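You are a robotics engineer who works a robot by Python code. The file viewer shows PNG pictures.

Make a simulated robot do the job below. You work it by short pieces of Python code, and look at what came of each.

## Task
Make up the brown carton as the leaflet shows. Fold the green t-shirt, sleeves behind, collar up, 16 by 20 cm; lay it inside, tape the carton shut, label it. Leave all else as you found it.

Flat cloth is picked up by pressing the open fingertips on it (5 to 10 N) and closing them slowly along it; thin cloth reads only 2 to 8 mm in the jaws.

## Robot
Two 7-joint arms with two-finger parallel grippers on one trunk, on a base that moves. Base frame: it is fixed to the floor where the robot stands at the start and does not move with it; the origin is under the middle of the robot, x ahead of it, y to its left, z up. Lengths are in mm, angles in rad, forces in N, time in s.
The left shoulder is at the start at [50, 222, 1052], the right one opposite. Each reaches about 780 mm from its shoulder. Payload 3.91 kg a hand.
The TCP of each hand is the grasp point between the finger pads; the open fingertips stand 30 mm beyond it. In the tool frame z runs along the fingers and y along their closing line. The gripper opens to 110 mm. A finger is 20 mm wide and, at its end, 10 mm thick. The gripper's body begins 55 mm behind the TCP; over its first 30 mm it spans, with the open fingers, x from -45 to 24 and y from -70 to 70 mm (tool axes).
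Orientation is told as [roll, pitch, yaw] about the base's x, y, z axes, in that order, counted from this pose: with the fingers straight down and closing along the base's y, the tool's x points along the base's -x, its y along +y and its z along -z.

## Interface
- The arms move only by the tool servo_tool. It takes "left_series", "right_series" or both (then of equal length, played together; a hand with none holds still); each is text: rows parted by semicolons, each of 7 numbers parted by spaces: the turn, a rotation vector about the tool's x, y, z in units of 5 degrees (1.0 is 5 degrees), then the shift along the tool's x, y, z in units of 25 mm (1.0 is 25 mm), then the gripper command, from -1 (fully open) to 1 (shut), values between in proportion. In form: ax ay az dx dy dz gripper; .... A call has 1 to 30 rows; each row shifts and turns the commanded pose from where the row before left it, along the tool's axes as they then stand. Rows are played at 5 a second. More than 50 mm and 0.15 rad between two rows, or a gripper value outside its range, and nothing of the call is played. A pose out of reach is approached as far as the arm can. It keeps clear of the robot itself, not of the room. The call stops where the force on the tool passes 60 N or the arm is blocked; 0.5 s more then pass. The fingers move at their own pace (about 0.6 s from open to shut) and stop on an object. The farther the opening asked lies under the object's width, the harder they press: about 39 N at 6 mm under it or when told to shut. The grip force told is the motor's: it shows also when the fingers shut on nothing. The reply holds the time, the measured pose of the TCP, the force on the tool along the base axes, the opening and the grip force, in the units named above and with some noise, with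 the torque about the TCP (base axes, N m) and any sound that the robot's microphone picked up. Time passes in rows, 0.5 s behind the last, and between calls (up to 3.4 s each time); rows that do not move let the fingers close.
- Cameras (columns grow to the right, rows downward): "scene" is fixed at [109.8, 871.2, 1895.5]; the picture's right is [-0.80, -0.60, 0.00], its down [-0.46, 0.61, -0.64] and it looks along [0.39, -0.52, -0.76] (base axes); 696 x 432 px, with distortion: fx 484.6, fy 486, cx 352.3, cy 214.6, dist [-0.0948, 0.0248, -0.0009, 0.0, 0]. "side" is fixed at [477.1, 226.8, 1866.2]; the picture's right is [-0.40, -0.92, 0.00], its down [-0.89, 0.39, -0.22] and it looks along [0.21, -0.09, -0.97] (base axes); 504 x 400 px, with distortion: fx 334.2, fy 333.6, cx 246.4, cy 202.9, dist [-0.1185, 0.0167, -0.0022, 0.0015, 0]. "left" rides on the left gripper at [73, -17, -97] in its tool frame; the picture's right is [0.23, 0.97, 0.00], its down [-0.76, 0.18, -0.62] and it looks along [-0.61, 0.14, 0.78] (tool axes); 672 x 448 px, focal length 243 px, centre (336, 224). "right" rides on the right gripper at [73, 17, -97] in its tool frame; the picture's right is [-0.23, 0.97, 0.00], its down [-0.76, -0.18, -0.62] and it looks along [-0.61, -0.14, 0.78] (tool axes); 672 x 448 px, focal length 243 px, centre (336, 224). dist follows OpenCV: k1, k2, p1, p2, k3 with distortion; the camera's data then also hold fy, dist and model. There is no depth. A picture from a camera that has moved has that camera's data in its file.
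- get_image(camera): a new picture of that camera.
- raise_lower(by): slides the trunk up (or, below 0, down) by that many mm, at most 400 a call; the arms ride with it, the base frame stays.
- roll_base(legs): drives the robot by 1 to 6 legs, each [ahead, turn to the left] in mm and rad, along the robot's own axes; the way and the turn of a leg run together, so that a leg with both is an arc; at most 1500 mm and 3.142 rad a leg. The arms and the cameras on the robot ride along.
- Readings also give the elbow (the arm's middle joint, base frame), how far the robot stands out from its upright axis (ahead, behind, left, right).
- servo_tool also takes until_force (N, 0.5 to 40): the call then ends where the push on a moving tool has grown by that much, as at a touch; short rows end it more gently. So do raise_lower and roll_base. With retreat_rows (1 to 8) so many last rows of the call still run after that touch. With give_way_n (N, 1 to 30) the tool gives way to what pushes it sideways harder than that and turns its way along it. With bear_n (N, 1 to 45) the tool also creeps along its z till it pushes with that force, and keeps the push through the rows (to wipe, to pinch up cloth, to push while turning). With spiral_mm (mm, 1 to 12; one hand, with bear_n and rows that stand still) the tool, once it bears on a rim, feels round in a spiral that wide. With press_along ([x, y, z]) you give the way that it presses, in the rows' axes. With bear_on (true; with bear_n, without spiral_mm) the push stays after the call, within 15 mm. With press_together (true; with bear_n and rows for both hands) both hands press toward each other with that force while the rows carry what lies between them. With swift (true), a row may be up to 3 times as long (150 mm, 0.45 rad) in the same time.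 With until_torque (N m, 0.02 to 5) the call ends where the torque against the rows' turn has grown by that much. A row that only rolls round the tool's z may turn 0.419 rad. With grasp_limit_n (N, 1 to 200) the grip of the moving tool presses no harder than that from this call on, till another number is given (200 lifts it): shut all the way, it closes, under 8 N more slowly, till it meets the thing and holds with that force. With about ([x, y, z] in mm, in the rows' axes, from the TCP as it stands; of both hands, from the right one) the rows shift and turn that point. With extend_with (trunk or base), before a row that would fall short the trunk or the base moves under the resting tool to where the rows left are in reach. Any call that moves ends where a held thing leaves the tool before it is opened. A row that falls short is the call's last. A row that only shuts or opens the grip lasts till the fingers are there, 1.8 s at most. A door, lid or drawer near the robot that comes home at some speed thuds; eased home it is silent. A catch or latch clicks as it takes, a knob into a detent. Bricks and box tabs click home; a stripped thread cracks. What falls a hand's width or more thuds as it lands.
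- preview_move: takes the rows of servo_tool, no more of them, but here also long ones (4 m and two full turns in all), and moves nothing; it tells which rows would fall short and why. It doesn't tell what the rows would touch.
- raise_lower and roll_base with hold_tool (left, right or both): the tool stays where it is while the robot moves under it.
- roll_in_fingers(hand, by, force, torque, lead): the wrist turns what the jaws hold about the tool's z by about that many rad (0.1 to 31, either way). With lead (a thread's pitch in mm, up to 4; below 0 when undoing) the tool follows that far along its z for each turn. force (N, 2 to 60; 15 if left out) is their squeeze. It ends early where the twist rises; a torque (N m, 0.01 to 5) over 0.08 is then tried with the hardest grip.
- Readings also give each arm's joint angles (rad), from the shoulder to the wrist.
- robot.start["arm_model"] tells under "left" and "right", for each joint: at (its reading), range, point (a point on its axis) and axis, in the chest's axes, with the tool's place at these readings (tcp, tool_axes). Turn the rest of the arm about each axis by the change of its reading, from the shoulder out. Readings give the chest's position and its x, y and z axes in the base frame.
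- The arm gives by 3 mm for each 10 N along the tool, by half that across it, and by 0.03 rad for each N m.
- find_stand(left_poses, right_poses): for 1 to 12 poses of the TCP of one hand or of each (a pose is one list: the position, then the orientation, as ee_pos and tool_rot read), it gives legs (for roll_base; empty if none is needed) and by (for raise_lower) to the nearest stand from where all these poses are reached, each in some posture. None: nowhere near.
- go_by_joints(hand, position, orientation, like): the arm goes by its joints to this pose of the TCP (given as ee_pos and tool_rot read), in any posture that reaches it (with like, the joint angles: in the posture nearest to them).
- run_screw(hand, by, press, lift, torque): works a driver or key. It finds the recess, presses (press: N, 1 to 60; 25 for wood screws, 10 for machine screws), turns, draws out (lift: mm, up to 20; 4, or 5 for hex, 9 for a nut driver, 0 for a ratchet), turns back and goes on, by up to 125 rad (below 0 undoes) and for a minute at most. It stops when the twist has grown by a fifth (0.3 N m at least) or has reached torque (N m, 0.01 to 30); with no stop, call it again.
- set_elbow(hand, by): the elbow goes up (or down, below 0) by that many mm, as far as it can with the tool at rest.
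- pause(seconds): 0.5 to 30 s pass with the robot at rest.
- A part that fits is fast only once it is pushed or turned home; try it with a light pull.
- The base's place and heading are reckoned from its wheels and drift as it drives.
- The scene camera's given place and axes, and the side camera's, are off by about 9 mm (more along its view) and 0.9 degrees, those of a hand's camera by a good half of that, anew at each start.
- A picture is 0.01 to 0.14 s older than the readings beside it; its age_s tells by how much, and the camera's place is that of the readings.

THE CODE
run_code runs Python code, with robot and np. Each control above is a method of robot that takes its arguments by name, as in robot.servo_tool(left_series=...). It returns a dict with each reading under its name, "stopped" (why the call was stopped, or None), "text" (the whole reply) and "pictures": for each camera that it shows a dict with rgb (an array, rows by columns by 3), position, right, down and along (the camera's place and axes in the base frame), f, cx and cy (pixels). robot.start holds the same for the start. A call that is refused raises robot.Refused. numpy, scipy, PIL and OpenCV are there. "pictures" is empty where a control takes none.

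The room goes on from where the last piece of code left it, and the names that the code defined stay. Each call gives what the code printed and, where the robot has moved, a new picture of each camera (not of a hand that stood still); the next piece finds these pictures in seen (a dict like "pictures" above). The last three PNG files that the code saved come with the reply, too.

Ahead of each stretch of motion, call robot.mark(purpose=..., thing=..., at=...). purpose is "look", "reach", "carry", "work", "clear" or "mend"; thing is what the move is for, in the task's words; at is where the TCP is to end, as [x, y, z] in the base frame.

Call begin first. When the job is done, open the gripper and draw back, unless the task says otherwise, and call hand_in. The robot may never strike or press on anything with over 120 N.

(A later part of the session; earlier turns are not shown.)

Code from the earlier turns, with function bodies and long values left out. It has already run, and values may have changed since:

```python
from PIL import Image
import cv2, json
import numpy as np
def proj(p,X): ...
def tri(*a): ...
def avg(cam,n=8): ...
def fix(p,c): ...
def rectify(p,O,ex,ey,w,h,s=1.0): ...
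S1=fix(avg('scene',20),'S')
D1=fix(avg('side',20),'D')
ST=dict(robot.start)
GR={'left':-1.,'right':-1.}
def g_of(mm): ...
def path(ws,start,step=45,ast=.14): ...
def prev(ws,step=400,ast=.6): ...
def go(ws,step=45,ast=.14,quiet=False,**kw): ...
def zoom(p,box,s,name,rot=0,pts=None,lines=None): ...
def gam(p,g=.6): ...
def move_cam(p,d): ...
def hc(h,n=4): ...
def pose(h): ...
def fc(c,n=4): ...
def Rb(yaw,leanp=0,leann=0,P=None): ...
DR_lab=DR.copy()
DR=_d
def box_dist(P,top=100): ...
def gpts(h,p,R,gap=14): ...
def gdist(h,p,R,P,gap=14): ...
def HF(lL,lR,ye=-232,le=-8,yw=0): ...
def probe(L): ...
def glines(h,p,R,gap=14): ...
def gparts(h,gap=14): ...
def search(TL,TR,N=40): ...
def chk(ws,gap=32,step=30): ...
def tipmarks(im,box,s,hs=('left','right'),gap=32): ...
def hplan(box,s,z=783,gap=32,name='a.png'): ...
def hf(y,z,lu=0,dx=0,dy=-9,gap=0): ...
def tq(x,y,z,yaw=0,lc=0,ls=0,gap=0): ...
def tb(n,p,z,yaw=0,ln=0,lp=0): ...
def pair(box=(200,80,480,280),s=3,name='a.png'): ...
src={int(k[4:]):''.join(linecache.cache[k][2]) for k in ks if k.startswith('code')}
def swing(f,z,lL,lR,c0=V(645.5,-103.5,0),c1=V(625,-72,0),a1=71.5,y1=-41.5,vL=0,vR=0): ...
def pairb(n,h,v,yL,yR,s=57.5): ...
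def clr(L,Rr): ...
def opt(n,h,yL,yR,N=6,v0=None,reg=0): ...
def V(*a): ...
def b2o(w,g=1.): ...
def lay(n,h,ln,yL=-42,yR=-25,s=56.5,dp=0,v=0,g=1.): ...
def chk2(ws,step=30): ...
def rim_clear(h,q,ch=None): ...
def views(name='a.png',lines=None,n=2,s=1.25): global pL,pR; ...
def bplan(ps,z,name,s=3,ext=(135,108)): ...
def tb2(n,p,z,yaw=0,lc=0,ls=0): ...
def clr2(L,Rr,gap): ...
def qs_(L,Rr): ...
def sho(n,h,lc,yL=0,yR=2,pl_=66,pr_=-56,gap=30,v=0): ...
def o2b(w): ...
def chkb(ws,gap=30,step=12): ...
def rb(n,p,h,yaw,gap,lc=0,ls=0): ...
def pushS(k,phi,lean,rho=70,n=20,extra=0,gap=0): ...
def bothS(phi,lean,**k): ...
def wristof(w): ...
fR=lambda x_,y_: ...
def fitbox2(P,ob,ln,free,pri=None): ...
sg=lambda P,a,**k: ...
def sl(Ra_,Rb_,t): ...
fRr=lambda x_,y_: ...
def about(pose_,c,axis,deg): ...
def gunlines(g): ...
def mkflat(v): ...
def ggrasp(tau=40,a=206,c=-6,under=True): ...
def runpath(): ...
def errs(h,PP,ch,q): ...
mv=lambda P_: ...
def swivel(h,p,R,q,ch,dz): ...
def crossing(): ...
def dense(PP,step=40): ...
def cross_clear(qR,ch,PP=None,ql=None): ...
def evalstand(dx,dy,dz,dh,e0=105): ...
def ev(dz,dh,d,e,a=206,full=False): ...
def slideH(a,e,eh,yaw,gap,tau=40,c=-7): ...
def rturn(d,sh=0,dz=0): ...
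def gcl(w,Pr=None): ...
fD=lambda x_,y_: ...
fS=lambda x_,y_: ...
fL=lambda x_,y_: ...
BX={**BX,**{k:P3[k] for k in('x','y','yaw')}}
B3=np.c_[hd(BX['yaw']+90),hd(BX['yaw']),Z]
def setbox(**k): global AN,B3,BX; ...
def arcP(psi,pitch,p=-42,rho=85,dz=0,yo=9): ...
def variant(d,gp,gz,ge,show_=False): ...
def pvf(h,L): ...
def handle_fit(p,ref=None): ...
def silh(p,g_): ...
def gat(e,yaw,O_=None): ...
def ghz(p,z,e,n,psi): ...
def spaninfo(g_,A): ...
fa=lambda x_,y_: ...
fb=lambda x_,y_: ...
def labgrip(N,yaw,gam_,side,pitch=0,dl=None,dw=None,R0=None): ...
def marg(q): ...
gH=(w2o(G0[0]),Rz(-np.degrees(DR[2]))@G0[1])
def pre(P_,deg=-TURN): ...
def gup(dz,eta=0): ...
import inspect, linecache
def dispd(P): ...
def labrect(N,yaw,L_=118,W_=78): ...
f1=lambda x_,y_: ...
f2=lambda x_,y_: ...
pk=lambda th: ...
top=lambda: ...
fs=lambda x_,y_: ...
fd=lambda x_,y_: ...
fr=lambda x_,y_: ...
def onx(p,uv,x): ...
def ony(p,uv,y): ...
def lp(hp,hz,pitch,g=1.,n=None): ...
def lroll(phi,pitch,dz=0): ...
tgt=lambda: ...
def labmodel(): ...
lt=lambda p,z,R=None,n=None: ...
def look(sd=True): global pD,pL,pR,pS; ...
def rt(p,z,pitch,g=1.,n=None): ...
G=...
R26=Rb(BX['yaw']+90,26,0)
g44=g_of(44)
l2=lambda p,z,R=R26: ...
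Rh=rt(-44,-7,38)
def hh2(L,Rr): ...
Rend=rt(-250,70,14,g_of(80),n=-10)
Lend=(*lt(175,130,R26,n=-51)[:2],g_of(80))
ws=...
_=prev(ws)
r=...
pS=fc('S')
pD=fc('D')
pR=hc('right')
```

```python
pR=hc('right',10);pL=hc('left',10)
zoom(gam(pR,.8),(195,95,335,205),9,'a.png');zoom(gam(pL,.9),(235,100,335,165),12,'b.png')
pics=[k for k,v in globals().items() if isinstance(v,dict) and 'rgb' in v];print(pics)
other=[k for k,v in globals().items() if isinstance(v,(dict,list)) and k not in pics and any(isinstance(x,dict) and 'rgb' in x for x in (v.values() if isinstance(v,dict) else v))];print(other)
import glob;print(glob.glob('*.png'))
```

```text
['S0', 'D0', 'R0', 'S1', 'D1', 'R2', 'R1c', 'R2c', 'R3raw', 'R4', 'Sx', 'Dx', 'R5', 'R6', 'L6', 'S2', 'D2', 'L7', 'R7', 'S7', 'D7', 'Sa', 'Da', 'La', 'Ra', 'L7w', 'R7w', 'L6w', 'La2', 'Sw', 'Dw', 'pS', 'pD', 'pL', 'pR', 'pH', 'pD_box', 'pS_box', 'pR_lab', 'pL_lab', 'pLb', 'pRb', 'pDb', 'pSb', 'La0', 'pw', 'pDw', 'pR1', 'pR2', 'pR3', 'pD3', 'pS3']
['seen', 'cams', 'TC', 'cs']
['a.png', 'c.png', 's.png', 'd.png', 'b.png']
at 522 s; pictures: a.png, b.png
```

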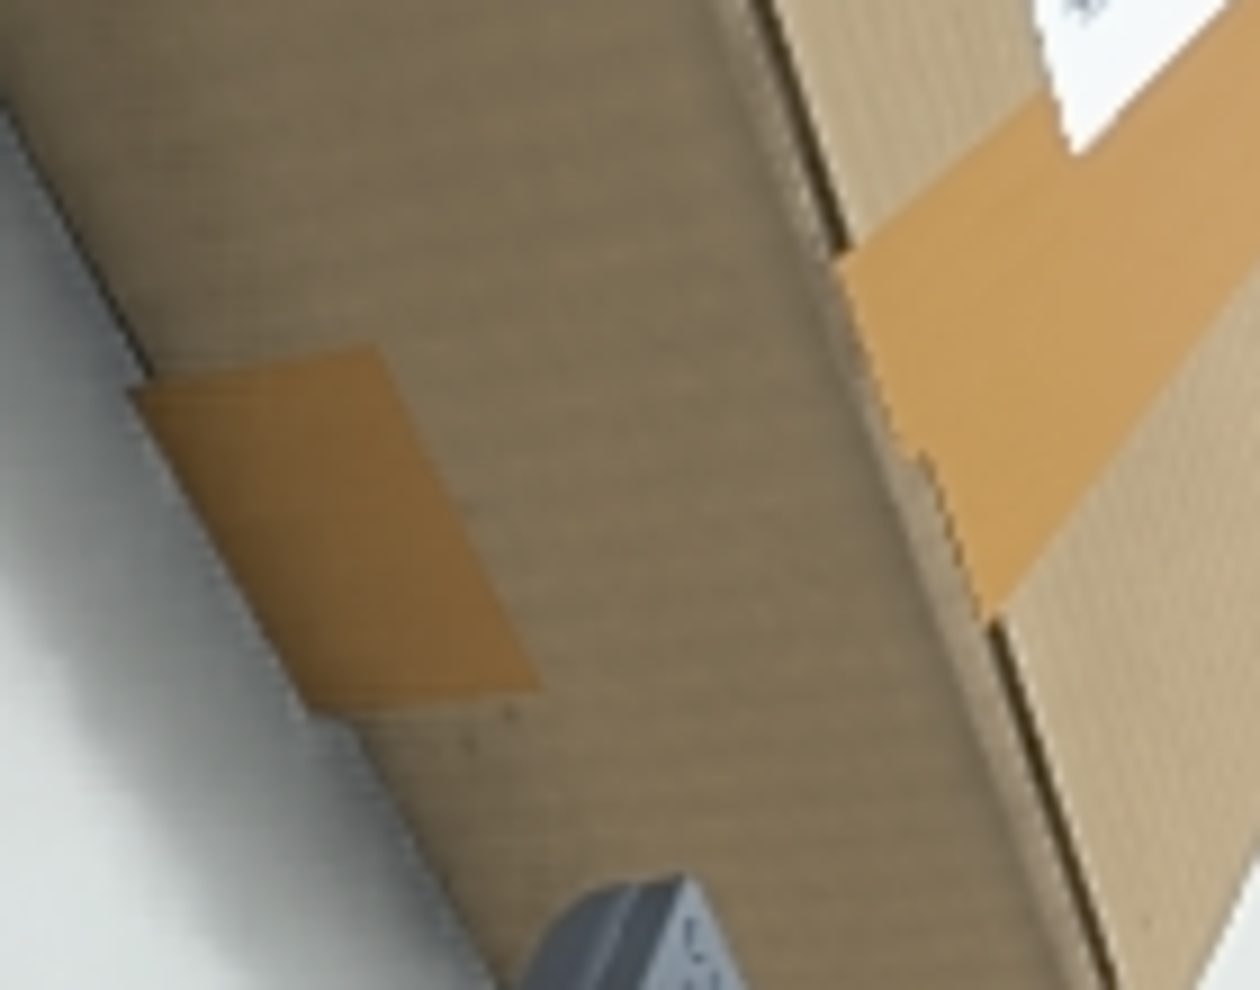

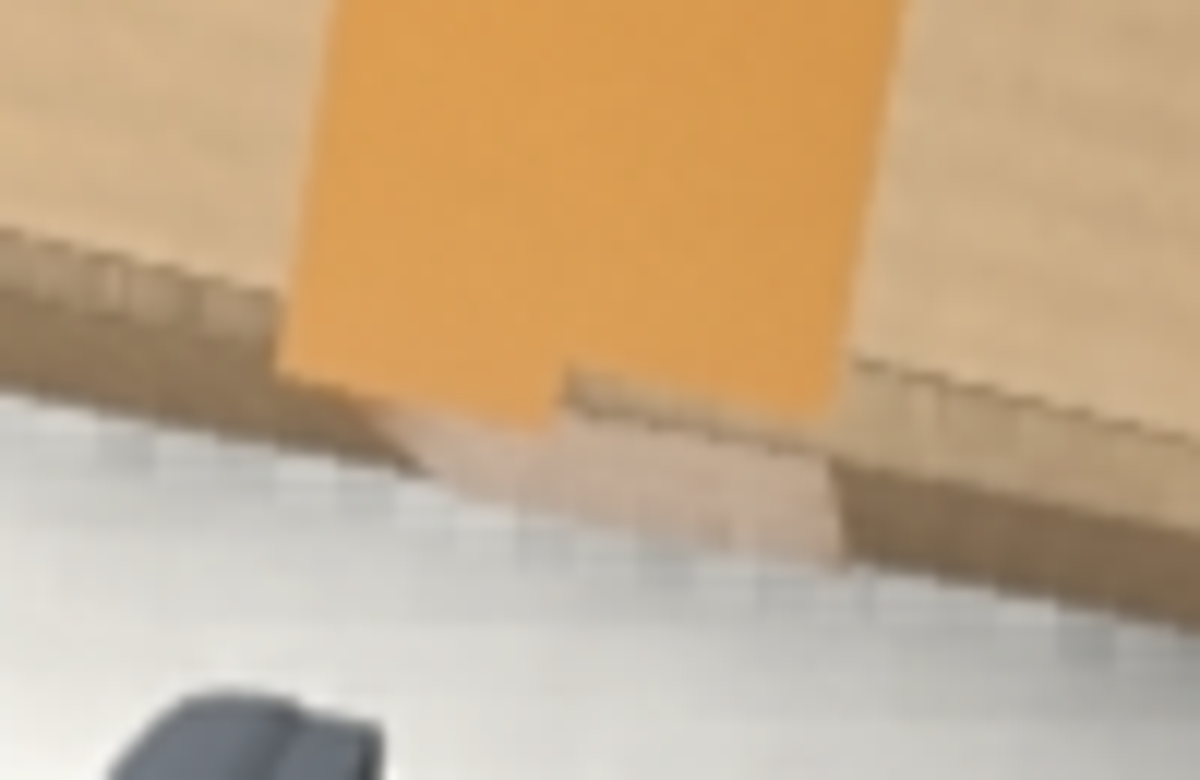

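```python
ks=sorted([k for k in linecache.cache if k.startswith('code')],key=lambda s:int(''.join(c for c in s if c.isdigit()) or 0))
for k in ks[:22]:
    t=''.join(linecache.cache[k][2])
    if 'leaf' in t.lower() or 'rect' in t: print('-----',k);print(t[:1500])
th=[np.array(Image.fromarray(globals()[k]['rgb']).resize((448,299))) for k in('R0','R2','R1c','R2c','R3raw','R4','R5','R6','L6')]
Image.fromarray(np.vstack([np.hstack(th[i:i+3]) for i in(0,3,6)])).save('a.png')
```

```text
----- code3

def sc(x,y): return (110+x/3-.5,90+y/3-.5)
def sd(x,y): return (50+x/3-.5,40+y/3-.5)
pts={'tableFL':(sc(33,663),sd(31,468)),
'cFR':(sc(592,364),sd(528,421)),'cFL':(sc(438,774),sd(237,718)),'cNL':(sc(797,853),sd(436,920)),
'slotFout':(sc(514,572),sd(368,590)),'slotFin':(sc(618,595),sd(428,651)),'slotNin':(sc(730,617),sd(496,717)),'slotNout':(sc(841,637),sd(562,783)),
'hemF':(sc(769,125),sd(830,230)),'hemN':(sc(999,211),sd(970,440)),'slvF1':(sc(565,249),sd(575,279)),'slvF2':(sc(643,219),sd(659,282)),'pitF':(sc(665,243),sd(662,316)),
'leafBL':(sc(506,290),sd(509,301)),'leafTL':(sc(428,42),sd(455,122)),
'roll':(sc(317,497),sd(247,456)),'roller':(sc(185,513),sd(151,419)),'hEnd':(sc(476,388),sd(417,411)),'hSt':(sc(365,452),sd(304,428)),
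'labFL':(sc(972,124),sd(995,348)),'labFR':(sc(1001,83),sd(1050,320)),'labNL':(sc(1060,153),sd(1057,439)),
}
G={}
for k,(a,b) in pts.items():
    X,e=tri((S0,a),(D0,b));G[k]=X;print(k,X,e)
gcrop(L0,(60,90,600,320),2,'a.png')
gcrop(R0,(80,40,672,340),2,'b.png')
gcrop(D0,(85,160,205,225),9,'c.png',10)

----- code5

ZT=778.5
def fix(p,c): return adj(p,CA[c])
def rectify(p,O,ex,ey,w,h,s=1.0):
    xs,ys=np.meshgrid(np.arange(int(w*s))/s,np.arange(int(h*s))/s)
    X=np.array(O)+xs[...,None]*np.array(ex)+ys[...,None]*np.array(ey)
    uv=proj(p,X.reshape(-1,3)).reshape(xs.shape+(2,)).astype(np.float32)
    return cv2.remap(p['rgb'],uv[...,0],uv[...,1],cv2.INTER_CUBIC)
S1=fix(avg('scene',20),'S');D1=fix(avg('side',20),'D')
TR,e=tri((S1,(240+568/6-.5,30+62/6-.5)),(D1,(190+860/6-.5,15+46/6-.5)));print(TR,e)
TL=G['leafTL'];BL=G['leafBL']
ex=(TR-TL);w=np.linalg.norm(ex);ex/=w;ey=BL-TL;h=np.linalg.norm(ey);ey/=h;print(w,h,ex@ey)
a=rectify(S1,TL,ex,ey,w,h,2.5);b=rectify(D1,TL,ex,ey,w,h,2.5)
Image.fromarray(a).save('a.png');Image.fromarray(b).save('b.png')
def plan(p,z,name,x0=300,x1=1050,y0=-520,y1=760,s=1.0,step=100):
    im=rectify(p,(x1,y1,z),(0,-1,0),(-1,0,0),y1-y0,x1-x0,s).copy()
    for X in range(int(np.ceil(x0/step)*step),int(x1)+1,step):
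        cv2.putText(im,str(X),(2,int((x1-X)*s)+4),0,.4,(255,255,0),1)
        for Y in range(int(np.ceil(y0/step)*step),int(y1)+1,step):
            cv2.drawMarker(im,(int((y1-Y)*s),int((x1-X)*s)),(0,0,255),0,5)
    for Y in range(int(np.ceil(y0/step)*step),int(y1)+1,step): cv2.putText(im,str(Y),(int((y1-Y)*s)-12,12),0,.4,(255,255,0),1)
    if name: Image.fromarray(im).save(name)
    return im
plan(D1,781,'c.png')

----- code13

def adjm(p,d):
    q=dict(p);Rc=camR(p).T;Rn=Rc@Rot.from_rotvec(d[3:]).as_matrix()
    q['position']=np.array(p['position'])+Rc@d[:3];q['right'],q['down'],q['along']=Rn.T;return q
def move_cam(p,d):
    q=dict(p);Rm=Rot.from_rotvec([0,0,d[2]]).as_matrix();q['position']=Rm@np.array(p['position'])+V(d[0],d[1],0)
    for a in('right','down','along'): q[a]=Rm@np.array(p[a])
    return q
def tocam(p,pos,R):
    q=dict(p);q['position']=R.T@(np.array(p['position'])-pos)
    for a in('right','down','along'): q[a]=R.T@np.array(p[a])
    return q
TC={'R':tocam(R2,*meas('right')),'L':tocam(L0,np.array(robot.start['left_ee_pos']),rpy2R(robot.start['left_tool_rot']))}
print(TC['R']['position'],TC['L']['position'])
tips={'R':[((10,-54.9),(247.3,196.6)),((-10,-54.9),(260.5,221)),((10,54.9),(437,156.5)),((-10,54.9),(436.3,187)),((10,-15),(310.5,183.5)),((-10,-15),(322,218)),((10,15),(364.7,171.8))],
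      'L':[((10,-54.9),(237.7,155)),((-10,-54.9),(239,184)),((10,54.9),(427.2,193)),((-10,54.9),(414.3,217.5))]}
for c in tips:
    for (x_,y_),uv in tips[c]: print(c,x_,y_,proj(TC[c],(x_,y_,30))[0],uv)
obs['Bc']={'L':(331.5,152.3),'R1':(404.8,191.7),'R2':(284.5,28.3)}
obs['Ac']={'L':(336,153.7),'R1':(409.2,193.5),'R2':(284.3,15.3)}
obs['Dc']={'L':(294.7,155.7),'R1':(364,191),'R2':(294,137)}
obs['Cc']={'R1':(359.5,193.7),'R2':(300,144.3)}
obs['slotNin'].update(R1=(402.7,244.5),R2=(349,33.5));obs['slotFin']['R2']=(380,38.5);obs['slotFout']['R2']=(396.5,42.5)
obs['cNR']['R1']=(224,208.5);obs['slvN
at 522 s; pictures: a.png
```

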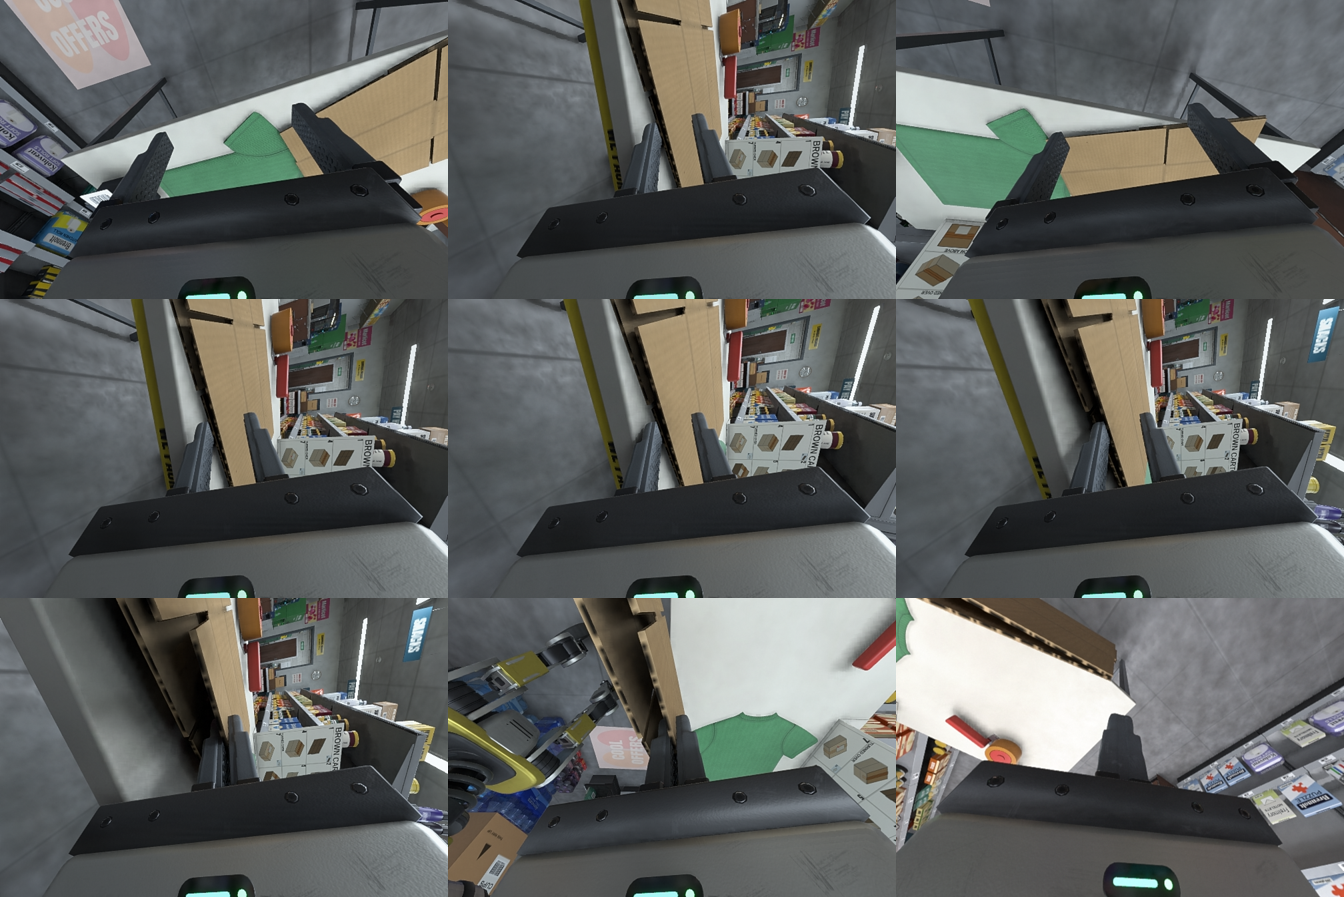

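```python
TLw=G['leafTL'] if isinstance(G,dict) else None
Sf=fix(avg('scene',24),'S');Df=fix(avg('side',24),'D')
TRw,_=tri((S1,(240+568/6-.5,30+62/6-.5)),(D1,(190+860/6-.5,15+46/6-.5)))
TLw,_=tri((S1,(110+428/3-.5,90+42/3-.5)),(D1,(50+455/3-.5,40+122/3-.5)));BLw,_=tri((S1,(110+506/3-.5,90+290/3-.5)),(D1,(50+509/3-.5,40+301/3-.5)))
ex_=TRw-TLw;w_=np.linalg.norm(ex_);ex_/=w_;ey_=BLw-TLw;h_=np.linalg.norm(ey_);ey_/=h_
Image.fromarray(rectify(Sf,TLw,ex_,ey_,w_,h_,2.8)).save('a.png')
cand=[]
for k in pics:
    p=globals()[k]
    if p['rgb'].shape[1]==672:
        c=TLw+ex_*w_/2+ey_*h_*.65;d=c-np.array(p['position'])
        if d@np.array(p['along'])>0:
            uv=proj(p,c)[0]
            if 0<uv[0]<672 and -20<uv[1]<300: cand.append((k,round(np.linalg.norm(d)),uv.round()))
print(cand)
i0=[i for i,k in enumerate(ks) if 'def gup' in ''.join(linecache.cache[k][2])][0]
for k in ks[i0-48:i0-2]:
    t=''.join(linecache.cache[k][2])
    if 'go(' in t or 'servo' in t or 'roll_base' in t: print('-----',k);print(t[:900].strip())
```

```text
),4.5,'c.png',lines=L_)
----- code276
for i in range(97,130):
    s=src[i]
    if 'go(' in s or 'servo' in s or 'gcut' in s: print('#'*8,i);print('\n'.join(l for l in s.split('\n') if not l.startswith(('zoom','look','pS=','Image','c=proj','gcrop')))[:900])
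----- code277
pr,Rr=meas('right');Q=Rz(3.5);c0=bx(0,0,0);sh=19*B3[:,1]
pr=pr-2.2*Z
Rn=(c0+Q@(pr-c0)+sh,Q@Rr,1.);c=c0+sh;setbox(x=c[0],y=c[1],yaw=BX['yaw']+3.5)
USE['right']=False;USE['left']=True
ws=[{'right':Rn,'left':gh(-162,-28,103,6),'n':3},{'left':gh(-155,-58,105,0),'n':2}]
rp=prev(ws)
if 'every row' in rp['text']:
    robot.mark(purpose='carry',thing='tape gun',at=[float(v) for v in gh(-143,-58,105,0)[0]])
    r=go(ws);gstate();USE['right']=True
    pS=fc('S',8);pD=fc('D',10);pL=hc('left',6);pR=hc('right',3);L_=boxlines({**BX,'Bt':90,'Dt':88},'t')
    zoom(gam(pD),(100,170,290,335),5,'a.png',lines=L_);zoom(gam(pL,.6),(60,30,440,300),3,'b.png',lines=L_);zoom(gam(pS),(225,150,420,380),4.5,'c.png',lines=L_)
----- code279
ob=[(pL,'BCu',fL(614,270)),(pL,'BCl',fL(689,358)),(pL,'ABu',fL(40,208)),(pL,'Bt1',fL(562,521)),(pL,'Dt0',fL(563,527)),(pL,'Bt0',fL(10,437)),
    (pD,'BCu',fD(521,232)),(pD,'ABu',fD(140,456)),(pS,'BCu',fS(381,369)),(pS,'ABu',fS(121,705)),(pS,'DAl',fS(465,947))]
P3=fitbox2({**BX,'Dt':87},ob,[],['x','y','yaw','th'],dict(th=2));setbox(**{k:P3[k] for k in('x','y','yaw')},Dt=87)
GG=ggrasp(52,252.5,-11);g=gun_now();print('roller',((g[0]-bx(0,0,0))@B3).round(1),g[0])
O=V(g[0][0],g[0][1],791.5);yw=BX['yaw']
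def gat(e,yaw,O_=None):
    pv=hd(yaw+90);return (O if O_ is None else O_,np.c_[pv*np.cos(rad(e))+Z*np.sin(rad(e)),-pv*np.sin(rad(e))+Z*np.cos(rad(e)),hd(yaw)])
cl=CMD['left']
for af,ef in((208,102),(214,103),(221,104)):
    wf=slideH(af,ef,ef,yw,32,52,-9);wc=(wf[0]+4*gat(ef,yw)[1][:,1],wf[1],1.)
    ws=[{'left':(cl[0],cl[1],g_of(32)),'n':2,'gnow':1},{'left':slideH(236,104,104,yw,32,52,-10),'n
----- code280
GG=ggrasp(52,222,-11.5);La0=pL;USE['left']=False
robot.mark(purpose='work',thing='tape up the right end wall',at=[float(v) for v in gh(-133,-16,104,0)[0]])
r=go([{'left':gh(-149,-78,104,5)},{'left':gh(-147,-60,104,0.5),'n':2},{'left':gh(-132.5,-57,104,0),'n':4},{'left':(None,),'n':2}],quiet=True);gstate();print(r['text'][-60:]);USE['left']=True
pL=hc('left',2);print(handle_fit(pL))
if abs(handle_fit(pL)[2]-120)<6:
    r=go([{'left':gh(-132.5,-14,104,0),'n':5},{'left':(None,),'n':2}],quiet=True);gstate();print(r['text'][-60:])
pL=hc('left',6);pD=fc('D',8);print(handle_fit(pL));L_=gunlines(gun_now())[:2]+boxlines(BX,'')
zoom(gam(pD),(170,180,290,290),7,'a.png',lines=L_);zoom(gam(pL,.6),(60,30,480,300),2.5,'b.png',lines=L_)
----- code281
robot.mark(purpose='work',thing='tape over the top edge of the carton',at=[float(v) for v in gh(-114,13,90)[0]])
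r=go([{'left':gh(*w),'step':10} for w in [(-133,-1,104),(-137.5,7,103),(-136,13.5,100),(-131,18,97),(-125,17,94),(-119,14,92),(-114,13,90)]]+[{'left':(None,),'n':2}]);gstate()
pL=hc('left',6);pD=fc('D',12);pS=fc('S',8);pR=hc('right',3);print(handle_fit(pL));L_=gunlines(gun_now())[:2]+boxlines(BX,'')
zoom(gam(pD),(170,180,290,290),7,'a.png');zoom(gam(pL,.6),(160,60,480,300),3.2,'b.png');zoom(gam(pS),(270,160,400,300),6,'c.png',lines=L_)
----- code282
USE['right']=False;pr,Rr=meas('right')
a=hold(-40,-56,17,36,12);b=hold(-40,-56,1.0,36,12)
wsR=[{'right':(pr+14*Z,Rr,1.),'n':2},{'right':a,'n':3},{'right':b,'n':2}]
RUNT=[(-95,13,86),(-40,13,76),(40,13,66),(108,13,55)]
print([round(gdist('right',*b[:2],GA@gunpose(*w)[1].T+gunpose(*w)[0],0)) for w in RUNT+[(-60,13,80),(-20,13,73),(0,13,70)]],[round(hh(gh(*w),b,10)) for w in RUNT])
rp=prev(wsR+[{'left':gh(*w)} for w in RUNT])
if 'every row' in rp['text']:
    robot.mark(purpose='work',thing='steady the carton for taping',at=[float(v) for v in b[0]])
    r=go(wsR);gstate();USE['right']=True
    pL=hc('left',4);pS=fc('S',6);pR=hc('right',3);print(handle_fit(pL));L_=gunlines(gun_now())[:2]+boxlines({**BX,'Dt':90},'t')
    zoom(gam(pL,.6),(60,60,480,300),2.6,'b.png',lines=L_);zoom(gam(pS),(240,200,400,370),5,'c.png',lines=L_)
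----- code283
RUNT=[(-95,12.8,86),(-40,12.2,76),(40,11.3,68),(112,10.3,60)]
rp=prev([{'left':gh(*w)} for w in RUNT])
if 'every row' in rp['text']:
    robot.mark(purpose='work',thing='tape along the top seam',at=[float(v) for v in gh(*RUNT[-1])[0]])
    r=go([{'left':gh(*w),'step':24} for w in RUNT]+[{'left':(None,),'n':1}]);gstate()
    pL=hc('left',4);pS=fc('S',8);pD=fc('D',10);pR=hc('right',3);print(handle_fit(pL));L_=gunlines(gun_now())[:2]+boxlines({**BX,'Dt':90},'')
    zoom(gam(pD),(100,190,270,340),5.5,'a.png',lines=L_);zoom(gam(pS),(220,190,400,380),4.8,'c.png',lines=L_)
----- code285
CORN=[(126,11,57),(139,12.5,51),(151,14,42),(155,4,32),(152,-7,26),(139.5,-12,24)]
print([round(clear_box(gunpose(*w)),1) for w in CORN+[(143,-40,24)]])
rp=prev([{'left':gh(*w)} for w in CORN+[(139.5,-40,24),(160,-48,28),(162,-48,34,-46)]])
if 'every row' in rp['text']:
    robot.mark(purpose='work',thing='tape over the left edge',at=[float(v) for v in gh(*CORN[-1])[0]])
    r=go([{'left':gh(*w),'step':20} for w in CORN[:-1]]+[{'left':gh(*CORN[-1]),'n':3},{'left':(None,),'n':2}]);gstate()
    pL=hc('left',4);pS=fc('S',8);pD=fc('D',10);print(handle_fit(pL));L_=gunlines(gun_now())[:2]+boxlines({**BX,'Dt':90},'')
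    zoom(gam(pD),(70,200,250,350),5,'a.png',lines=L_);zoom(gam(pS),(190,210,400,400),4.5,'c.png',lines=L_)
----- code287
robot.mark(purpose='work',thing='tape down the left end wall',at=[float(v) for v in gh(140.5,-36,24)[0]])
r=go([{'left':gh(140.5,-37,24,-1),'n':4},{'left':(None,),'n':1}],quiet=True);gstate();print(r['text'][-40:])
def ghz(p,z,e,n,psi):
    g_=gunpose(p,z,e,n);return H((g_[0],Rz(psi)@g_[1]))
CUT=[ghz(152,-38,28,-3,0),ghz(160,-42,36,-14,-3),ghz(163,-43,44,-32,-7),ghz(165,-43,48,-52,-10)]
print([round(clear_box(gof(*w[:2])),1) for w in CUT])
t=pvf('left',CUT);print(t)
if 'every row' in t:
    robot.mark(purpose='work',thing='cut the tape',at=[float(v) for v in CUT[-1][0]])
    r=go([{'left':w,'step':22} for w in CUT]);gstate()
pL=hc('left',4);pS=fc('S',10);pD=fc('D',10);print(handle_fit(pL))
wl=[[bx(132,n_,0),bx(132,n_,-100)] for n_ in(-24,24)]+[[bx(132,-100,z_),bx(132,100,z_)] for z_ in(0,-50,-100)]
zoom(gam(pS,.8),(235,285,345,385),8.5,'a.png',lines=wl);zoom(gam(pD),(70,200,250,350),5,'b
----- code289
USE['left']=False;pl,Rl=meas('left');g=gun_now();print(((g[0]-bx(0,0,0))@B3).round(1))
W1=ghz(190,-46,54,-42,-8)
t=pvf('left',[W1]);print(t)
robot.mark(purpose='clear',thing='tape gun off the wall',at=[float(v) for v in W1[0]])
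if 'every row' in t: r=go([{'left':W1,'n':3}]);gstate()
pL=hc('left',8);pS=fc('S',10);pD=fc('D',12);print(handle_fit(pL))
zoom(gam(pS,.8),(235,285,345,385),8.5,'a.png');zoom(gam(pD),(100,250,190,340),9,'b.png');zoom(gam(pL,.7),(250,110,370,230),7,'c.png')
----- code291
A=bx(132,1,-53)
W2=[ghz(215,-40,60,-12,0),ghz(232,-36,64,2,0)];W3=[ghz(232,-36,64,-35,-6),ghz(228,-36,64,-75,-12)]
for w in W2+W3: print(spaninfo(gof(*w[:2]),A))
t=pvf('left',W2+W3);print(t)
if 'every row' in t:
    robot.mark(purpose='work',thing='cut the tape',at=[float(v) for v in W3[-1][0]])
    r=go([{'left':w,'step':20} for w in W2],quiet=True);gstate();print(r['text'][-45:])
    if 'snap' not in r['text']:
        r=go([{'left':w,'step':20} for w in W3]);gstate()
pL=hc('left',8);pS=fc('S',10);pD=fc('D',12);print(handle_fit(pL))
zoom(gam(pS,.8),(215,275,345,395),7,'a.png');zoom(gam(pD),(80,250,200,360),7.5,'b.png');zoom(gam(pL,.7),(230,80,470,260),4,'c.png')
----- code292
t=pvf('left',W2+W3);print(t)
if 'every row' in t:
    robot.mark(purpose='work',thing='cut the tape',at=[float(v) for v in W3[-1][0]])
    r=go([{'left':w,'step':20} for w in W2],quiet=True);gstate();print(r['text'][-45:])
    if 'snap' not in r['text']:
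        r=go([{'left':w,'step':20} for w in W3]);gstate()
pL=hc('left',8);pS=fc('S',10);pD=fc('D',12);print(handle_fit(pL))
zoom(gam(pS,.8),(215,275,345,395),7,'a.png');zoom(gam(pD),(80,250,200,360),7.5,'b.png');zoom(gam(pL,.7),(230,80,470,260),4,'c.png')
at 522 s; pictures: a.png
```

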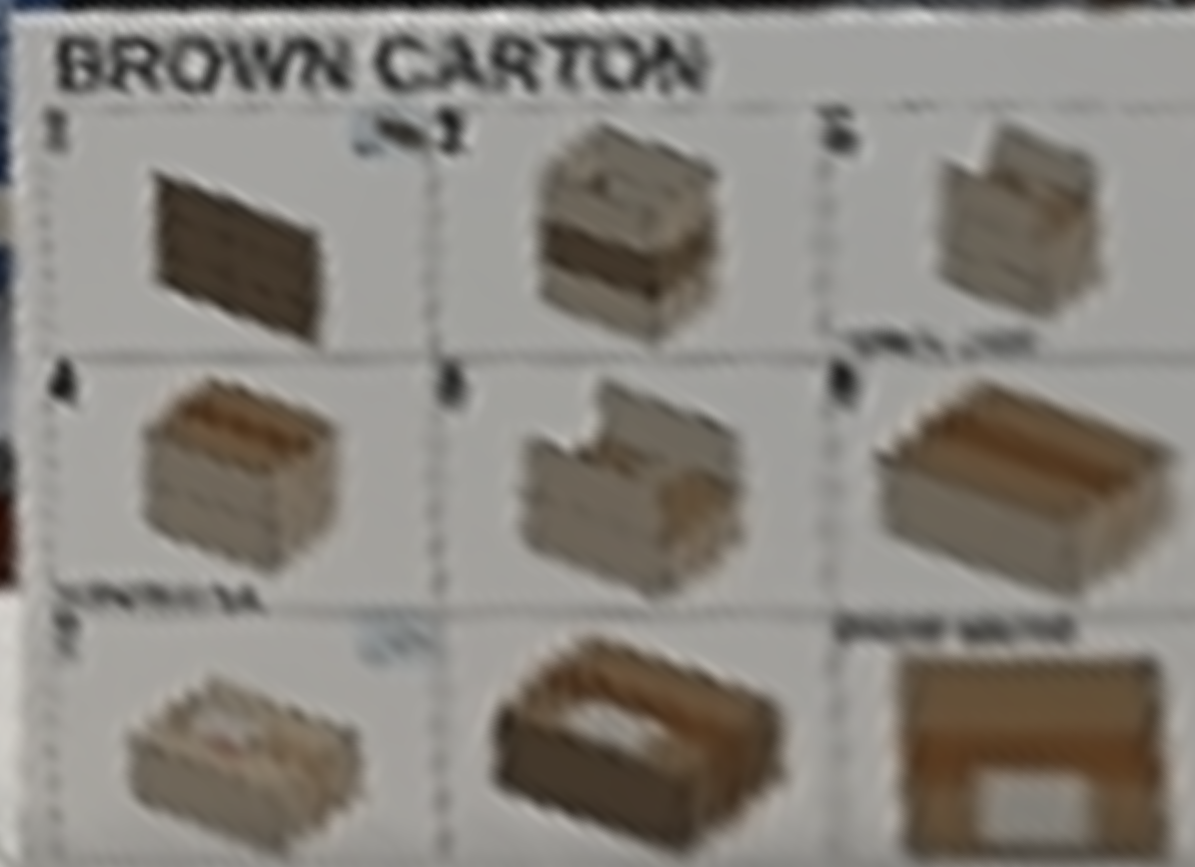

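```python
print(cand)
ims=[]
for k in ('pR3','pR1','pR_lab','pL_lab','L6','R1c'):
    p=globals()[k]
    if k in('pR3','pR1'): p=move_cam(p,DR)
    elif k.endswith('_lab'): p=move_cam(p,DR_lab)
    O_=TLw+ex_*w_*.3+ey_*h_*.38
    im=rectify(gam(p,.8),O_,ex_,ey_,w_*.72,h_*.64,2.1).copy();cv2.putText(im,k,(4,16),0,.6,(255,0,0),2);ims.append(im)
Image.fromarray(np.vstack([np.hstack(ims[i:i+2]) for i in(0,2,4)])).save('a.png')
Image.fromarray(rectify(Df,TLw,ex_,ey_,w_,h_,2.8)).save('b.png')
```

```text
[('R2', 737, array([457., 285.])), ('R2c', 738, array([459., 285.])), ('R3raw', 741, array([454., 261.])), ('R4', 737, array([428., 262.])), ('R5', 712, array([425., 272.])), ('R6', 781, array([567., 284.])), ('La', 596, array([494.,  95.])), ('pLb', 855, array([351.,  54.]))]
at 522 s; pictures: a.png, b.png
```

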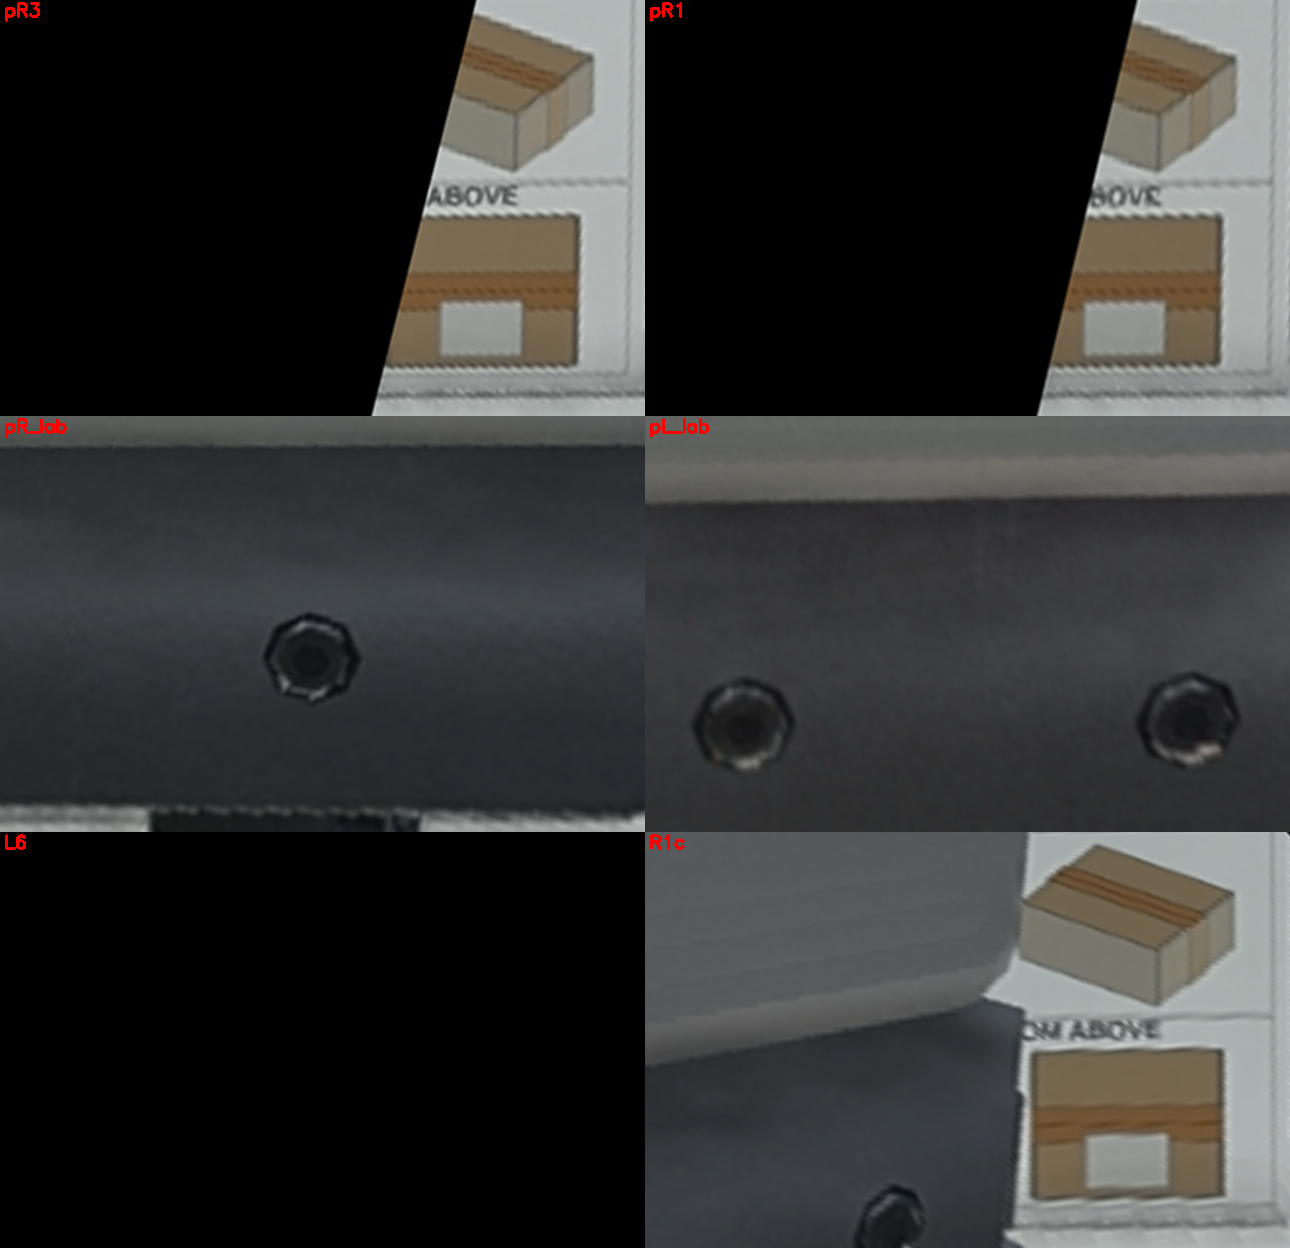

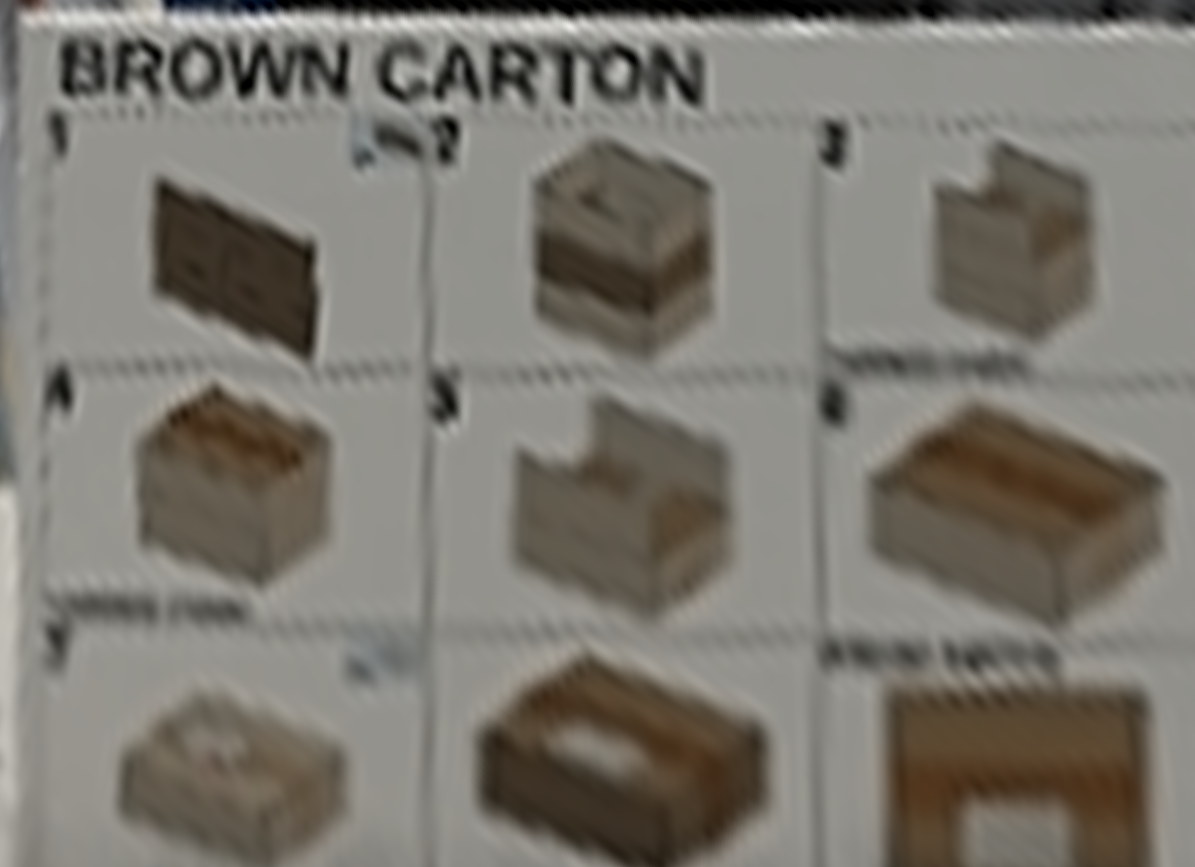

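```python
def brief(s,n=1300): return '\n'.join(l for l in s.split('\n') if l.strip() and not l.strip().startswith(('zoom','look','pS=','Image','c=proj','gcrop','pL=','pD=','pR=')))[:n]
for i in range(84,112):
    s=src[i]
    if 'go(' in s or 'servo' in s or 'roll_base' in s or 'go_by' in s: print('#'*8,i);print(brief(s,1000))
```

```text
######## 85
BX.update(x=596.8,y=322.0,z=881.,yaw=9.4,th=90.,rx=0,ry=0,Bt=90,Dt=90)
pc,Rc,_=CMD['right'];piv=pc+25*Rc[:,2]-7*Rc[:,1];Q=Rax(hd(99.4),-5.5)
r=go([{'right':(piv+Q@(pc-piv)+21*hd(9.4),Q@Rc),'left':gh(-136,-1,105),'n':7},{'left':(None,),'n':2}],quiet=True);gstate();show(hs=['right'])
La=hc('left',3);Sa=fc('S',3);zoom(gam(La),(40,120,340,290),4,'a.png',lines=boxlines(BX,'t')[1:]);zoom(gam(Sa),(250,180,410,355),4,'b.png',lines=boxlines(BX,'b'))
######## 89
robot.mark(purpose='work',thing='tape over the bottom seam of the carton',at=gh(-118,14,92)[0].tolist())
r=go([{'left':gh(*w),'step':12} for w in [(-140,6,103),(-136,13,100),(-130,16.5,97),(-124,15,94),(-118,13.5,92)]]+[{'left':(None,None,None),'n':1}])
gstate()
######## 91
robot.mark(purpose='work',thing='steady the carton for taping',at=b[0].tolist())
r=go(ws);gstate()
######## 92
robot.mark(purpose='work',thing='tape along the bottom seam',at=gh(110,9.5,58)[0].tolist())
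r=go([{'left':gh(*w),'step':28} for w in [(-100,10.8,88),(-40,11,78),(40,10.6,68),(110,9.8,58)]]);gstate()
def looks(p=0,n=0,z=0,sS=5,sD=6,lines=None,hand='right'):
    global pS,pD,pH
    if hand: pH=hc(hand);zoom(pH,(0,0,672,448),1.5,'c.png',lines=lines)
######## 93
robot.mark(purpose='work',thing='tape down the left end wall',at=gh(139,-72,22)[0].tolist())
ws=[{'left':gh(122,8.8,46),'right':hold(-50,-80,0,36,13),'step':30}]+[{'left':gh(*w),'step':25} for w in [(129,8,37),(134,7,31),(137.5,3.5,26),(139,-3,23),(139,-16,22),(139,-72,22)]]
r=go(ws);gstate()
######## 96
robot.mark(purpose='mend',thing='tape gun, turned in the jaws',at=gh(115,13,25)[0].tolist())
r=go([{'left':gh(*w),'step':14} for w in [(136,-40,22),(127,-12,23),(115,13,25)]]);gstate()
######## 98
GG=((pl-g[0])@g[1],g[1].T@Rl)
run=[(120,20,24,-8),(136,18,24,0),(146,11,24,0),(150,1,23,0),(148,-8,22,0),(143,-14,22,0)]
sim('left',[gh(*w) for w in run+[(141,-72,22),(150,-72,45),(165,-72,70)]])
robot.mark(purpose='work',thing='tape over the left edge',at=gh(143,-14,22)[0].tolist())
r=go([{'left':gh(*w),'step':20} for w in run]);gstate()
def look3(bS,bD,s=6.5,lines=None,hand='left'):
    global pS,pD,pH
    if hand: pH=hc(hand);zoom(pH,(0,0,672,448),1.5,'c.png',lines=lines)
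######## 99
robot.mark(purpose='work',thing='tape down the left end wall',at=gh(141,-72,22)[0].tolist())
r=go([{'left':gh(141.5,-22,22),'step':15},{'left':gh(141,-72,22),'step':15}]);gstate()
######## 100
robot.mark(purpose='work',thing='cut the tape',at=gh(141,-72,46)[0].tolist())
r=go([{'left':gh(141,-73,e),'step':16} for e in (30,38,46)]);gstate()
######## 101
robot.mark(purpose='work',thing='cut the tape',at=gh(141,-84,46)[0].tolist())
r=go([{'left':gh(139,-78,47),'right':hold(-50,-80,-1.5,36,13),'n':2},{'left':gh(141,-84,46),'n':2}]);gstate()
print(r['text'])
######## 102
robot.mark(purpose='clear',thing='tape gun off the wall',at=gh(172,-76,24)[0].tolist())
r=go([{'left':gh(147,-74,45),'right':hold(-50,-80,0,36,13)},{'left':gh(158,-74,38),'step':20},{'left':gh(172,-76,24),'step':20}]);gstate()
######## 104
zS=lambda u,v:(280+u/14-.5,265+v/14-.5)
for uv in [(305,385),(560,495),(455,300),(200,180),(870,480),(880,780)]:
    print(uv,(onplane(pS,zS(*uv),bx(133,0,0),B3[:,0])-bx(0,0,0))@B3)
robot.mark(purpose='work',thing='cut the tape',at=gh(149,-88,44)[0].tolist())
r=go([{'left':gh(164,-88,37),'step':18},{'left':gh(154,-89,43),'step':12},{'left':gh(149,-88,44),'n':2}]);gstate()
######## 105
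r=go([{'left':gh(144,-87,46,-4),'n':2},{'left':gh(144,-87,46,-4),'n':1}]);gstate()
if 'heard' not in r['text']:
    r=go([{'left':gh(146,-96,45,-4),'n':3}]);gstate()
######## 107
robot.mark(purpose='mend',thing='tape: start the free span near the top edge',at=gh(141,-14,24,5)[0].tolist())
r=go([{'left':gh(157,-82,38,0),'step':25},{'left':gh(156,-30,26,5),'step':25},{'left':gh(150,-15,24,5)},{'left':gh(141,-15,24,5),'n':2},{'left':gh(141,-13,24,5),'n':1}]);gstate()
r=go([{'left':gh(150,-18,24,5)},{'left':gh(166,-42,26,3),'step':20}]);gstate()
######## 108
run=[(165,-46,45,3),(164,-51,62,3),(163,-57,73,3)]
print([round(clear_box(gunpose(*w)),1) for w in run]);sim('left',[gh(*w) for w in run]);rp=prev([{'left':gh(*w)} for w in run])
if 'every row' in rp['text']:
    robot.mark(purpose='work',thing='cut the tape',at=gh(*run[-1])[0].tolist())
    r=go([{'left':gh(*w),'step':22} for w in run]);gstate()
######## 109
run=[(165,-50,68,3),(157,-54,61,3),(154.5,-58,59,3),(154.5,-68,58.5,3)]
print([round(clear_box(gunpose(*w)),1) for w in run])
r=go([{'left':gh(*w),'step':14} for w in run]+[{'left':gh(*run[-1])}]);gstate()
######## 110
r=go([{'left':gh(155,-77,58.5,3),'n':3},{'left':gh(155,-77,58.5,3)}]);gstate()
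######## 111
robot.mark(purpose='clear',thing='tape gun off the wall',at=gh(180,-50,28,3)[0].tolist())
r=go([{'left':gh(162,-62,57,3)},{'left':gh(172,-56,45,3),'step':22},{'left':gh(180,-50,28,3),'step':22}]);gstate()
at 522 s; pictures: none, as the robot has not moved
```

```python
for i in range(112,134):
    s=src[i]
    if 'go(' in s or 'servo' in s or 'roll_base' in s or 'go_by' in s: print('#'*8,i);print(brief(s,1000))
```

```text
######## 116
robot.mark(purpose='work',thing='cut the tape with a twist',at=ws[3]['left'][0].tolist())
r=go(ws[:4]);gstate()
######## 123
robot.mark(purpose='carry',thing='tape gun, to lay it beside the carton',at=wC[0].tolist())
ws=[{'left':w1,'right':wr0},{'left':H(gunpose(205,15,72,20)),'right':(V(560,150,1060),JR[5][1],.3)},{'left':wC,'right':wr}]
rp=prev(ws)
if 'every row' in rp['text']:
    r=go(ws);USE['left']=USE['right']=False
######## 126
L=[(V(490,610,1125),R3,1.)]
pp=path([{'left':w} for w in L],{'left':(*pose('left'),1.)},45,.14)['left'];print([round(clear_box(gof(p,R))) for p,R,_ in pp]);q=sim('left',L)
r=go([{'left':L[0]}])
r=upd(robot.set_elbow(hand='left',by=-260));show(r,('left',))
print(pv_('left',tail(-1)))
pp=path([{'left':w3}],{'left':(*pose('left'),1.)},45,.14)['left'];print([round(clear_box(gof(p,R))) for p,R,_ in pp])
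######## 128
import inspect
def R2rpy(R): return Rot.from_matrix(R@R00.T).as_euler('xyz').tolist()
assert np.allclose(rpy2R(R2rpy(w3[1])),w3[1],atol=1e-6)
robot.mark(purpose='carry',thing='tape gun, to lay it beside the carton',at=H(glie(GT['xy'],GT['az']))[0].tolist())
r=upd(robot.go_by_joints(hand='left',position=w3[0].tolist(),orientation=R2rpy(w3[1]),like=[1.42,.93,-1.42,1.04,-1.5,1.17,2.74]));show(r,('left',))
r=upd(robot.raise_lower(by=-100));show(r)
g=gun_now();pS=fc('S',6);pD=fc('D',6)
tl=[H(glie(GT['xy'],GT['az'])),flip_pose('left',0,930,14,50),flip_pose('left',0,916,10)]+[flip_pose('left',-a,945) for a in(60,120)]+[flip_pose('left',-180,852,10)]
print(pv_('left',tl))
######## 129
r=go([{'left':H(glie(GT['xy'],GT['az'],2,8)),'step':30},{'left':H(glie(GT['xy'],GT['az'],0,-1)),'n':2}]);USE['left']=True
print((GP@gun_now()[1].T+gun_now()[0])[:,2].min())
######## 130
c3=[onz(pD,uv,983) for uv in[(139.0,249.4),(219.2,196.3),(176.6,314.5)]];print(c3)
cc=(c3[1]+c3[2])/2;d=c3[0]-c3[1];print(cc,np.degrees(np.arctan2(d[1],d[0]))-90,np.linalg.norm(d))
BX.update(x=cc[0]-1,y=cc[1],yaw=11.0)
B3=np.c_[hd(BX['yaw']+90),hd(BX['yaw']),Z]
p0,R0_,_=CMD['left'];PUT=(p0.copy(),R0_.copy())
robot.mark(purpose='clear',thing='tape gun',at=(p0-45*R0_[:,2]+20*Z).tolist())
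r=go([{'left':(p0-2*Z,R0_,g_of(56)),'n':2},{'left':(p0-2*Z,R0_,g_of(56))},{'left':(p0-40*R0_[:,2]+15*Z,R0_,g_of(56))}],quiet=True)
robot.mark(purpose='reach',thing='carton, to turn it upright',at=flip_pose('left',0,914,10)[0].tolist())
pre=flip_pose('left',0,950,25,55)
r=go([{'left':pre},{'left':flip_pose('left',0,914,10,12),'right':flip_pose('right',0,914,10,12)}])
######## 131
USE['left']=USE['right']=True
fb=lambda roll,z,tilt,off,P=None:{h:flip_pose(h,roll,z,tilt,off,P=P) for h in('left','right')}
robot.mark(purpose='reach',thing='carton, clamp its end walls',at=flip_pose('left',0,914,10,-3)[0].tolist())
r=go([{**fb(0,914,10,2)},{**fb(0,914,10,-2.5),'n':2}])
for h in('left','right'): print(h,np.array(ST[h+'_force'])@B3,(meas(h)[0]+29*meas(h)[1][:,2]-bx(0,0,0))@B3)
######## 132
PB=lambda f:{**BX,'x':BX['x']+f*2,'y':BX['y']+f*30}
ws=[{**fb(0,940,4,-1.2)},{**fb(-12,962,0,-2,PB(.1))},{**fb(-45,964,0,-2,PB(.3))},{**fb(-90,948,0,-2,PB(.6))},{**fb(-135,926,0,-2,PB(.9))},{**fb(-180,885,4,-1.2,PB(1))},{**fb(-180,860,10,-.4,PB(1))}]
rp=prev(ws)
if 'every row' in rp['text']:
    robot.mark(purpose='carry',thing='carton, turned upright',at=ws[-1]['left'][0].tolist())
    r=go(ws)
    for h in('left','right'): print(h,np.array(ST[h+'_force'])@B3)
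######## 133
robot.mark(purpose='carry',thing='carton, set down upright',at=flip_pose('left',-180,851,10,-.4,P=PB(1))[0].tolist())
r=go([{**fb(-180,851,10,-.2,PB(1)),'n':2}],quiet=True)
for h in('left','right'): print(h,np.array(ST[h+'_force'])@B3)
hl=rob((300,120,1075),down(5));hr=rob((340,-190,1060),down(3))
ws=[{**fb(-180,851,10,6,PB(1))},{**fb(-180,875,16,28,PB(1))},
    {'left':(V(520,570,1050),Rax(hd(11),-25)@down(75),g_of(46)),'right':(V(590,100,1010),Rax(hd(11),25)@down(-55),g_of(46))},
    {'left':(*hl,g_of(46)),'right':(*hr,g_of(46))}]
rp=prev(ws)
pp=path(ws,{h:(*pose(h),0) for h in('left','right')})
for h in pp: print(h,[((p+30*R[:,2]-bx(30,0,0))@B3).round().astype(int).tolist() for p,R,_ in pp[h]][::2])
at 522 s; pictures: none, as the robot has not moved
```

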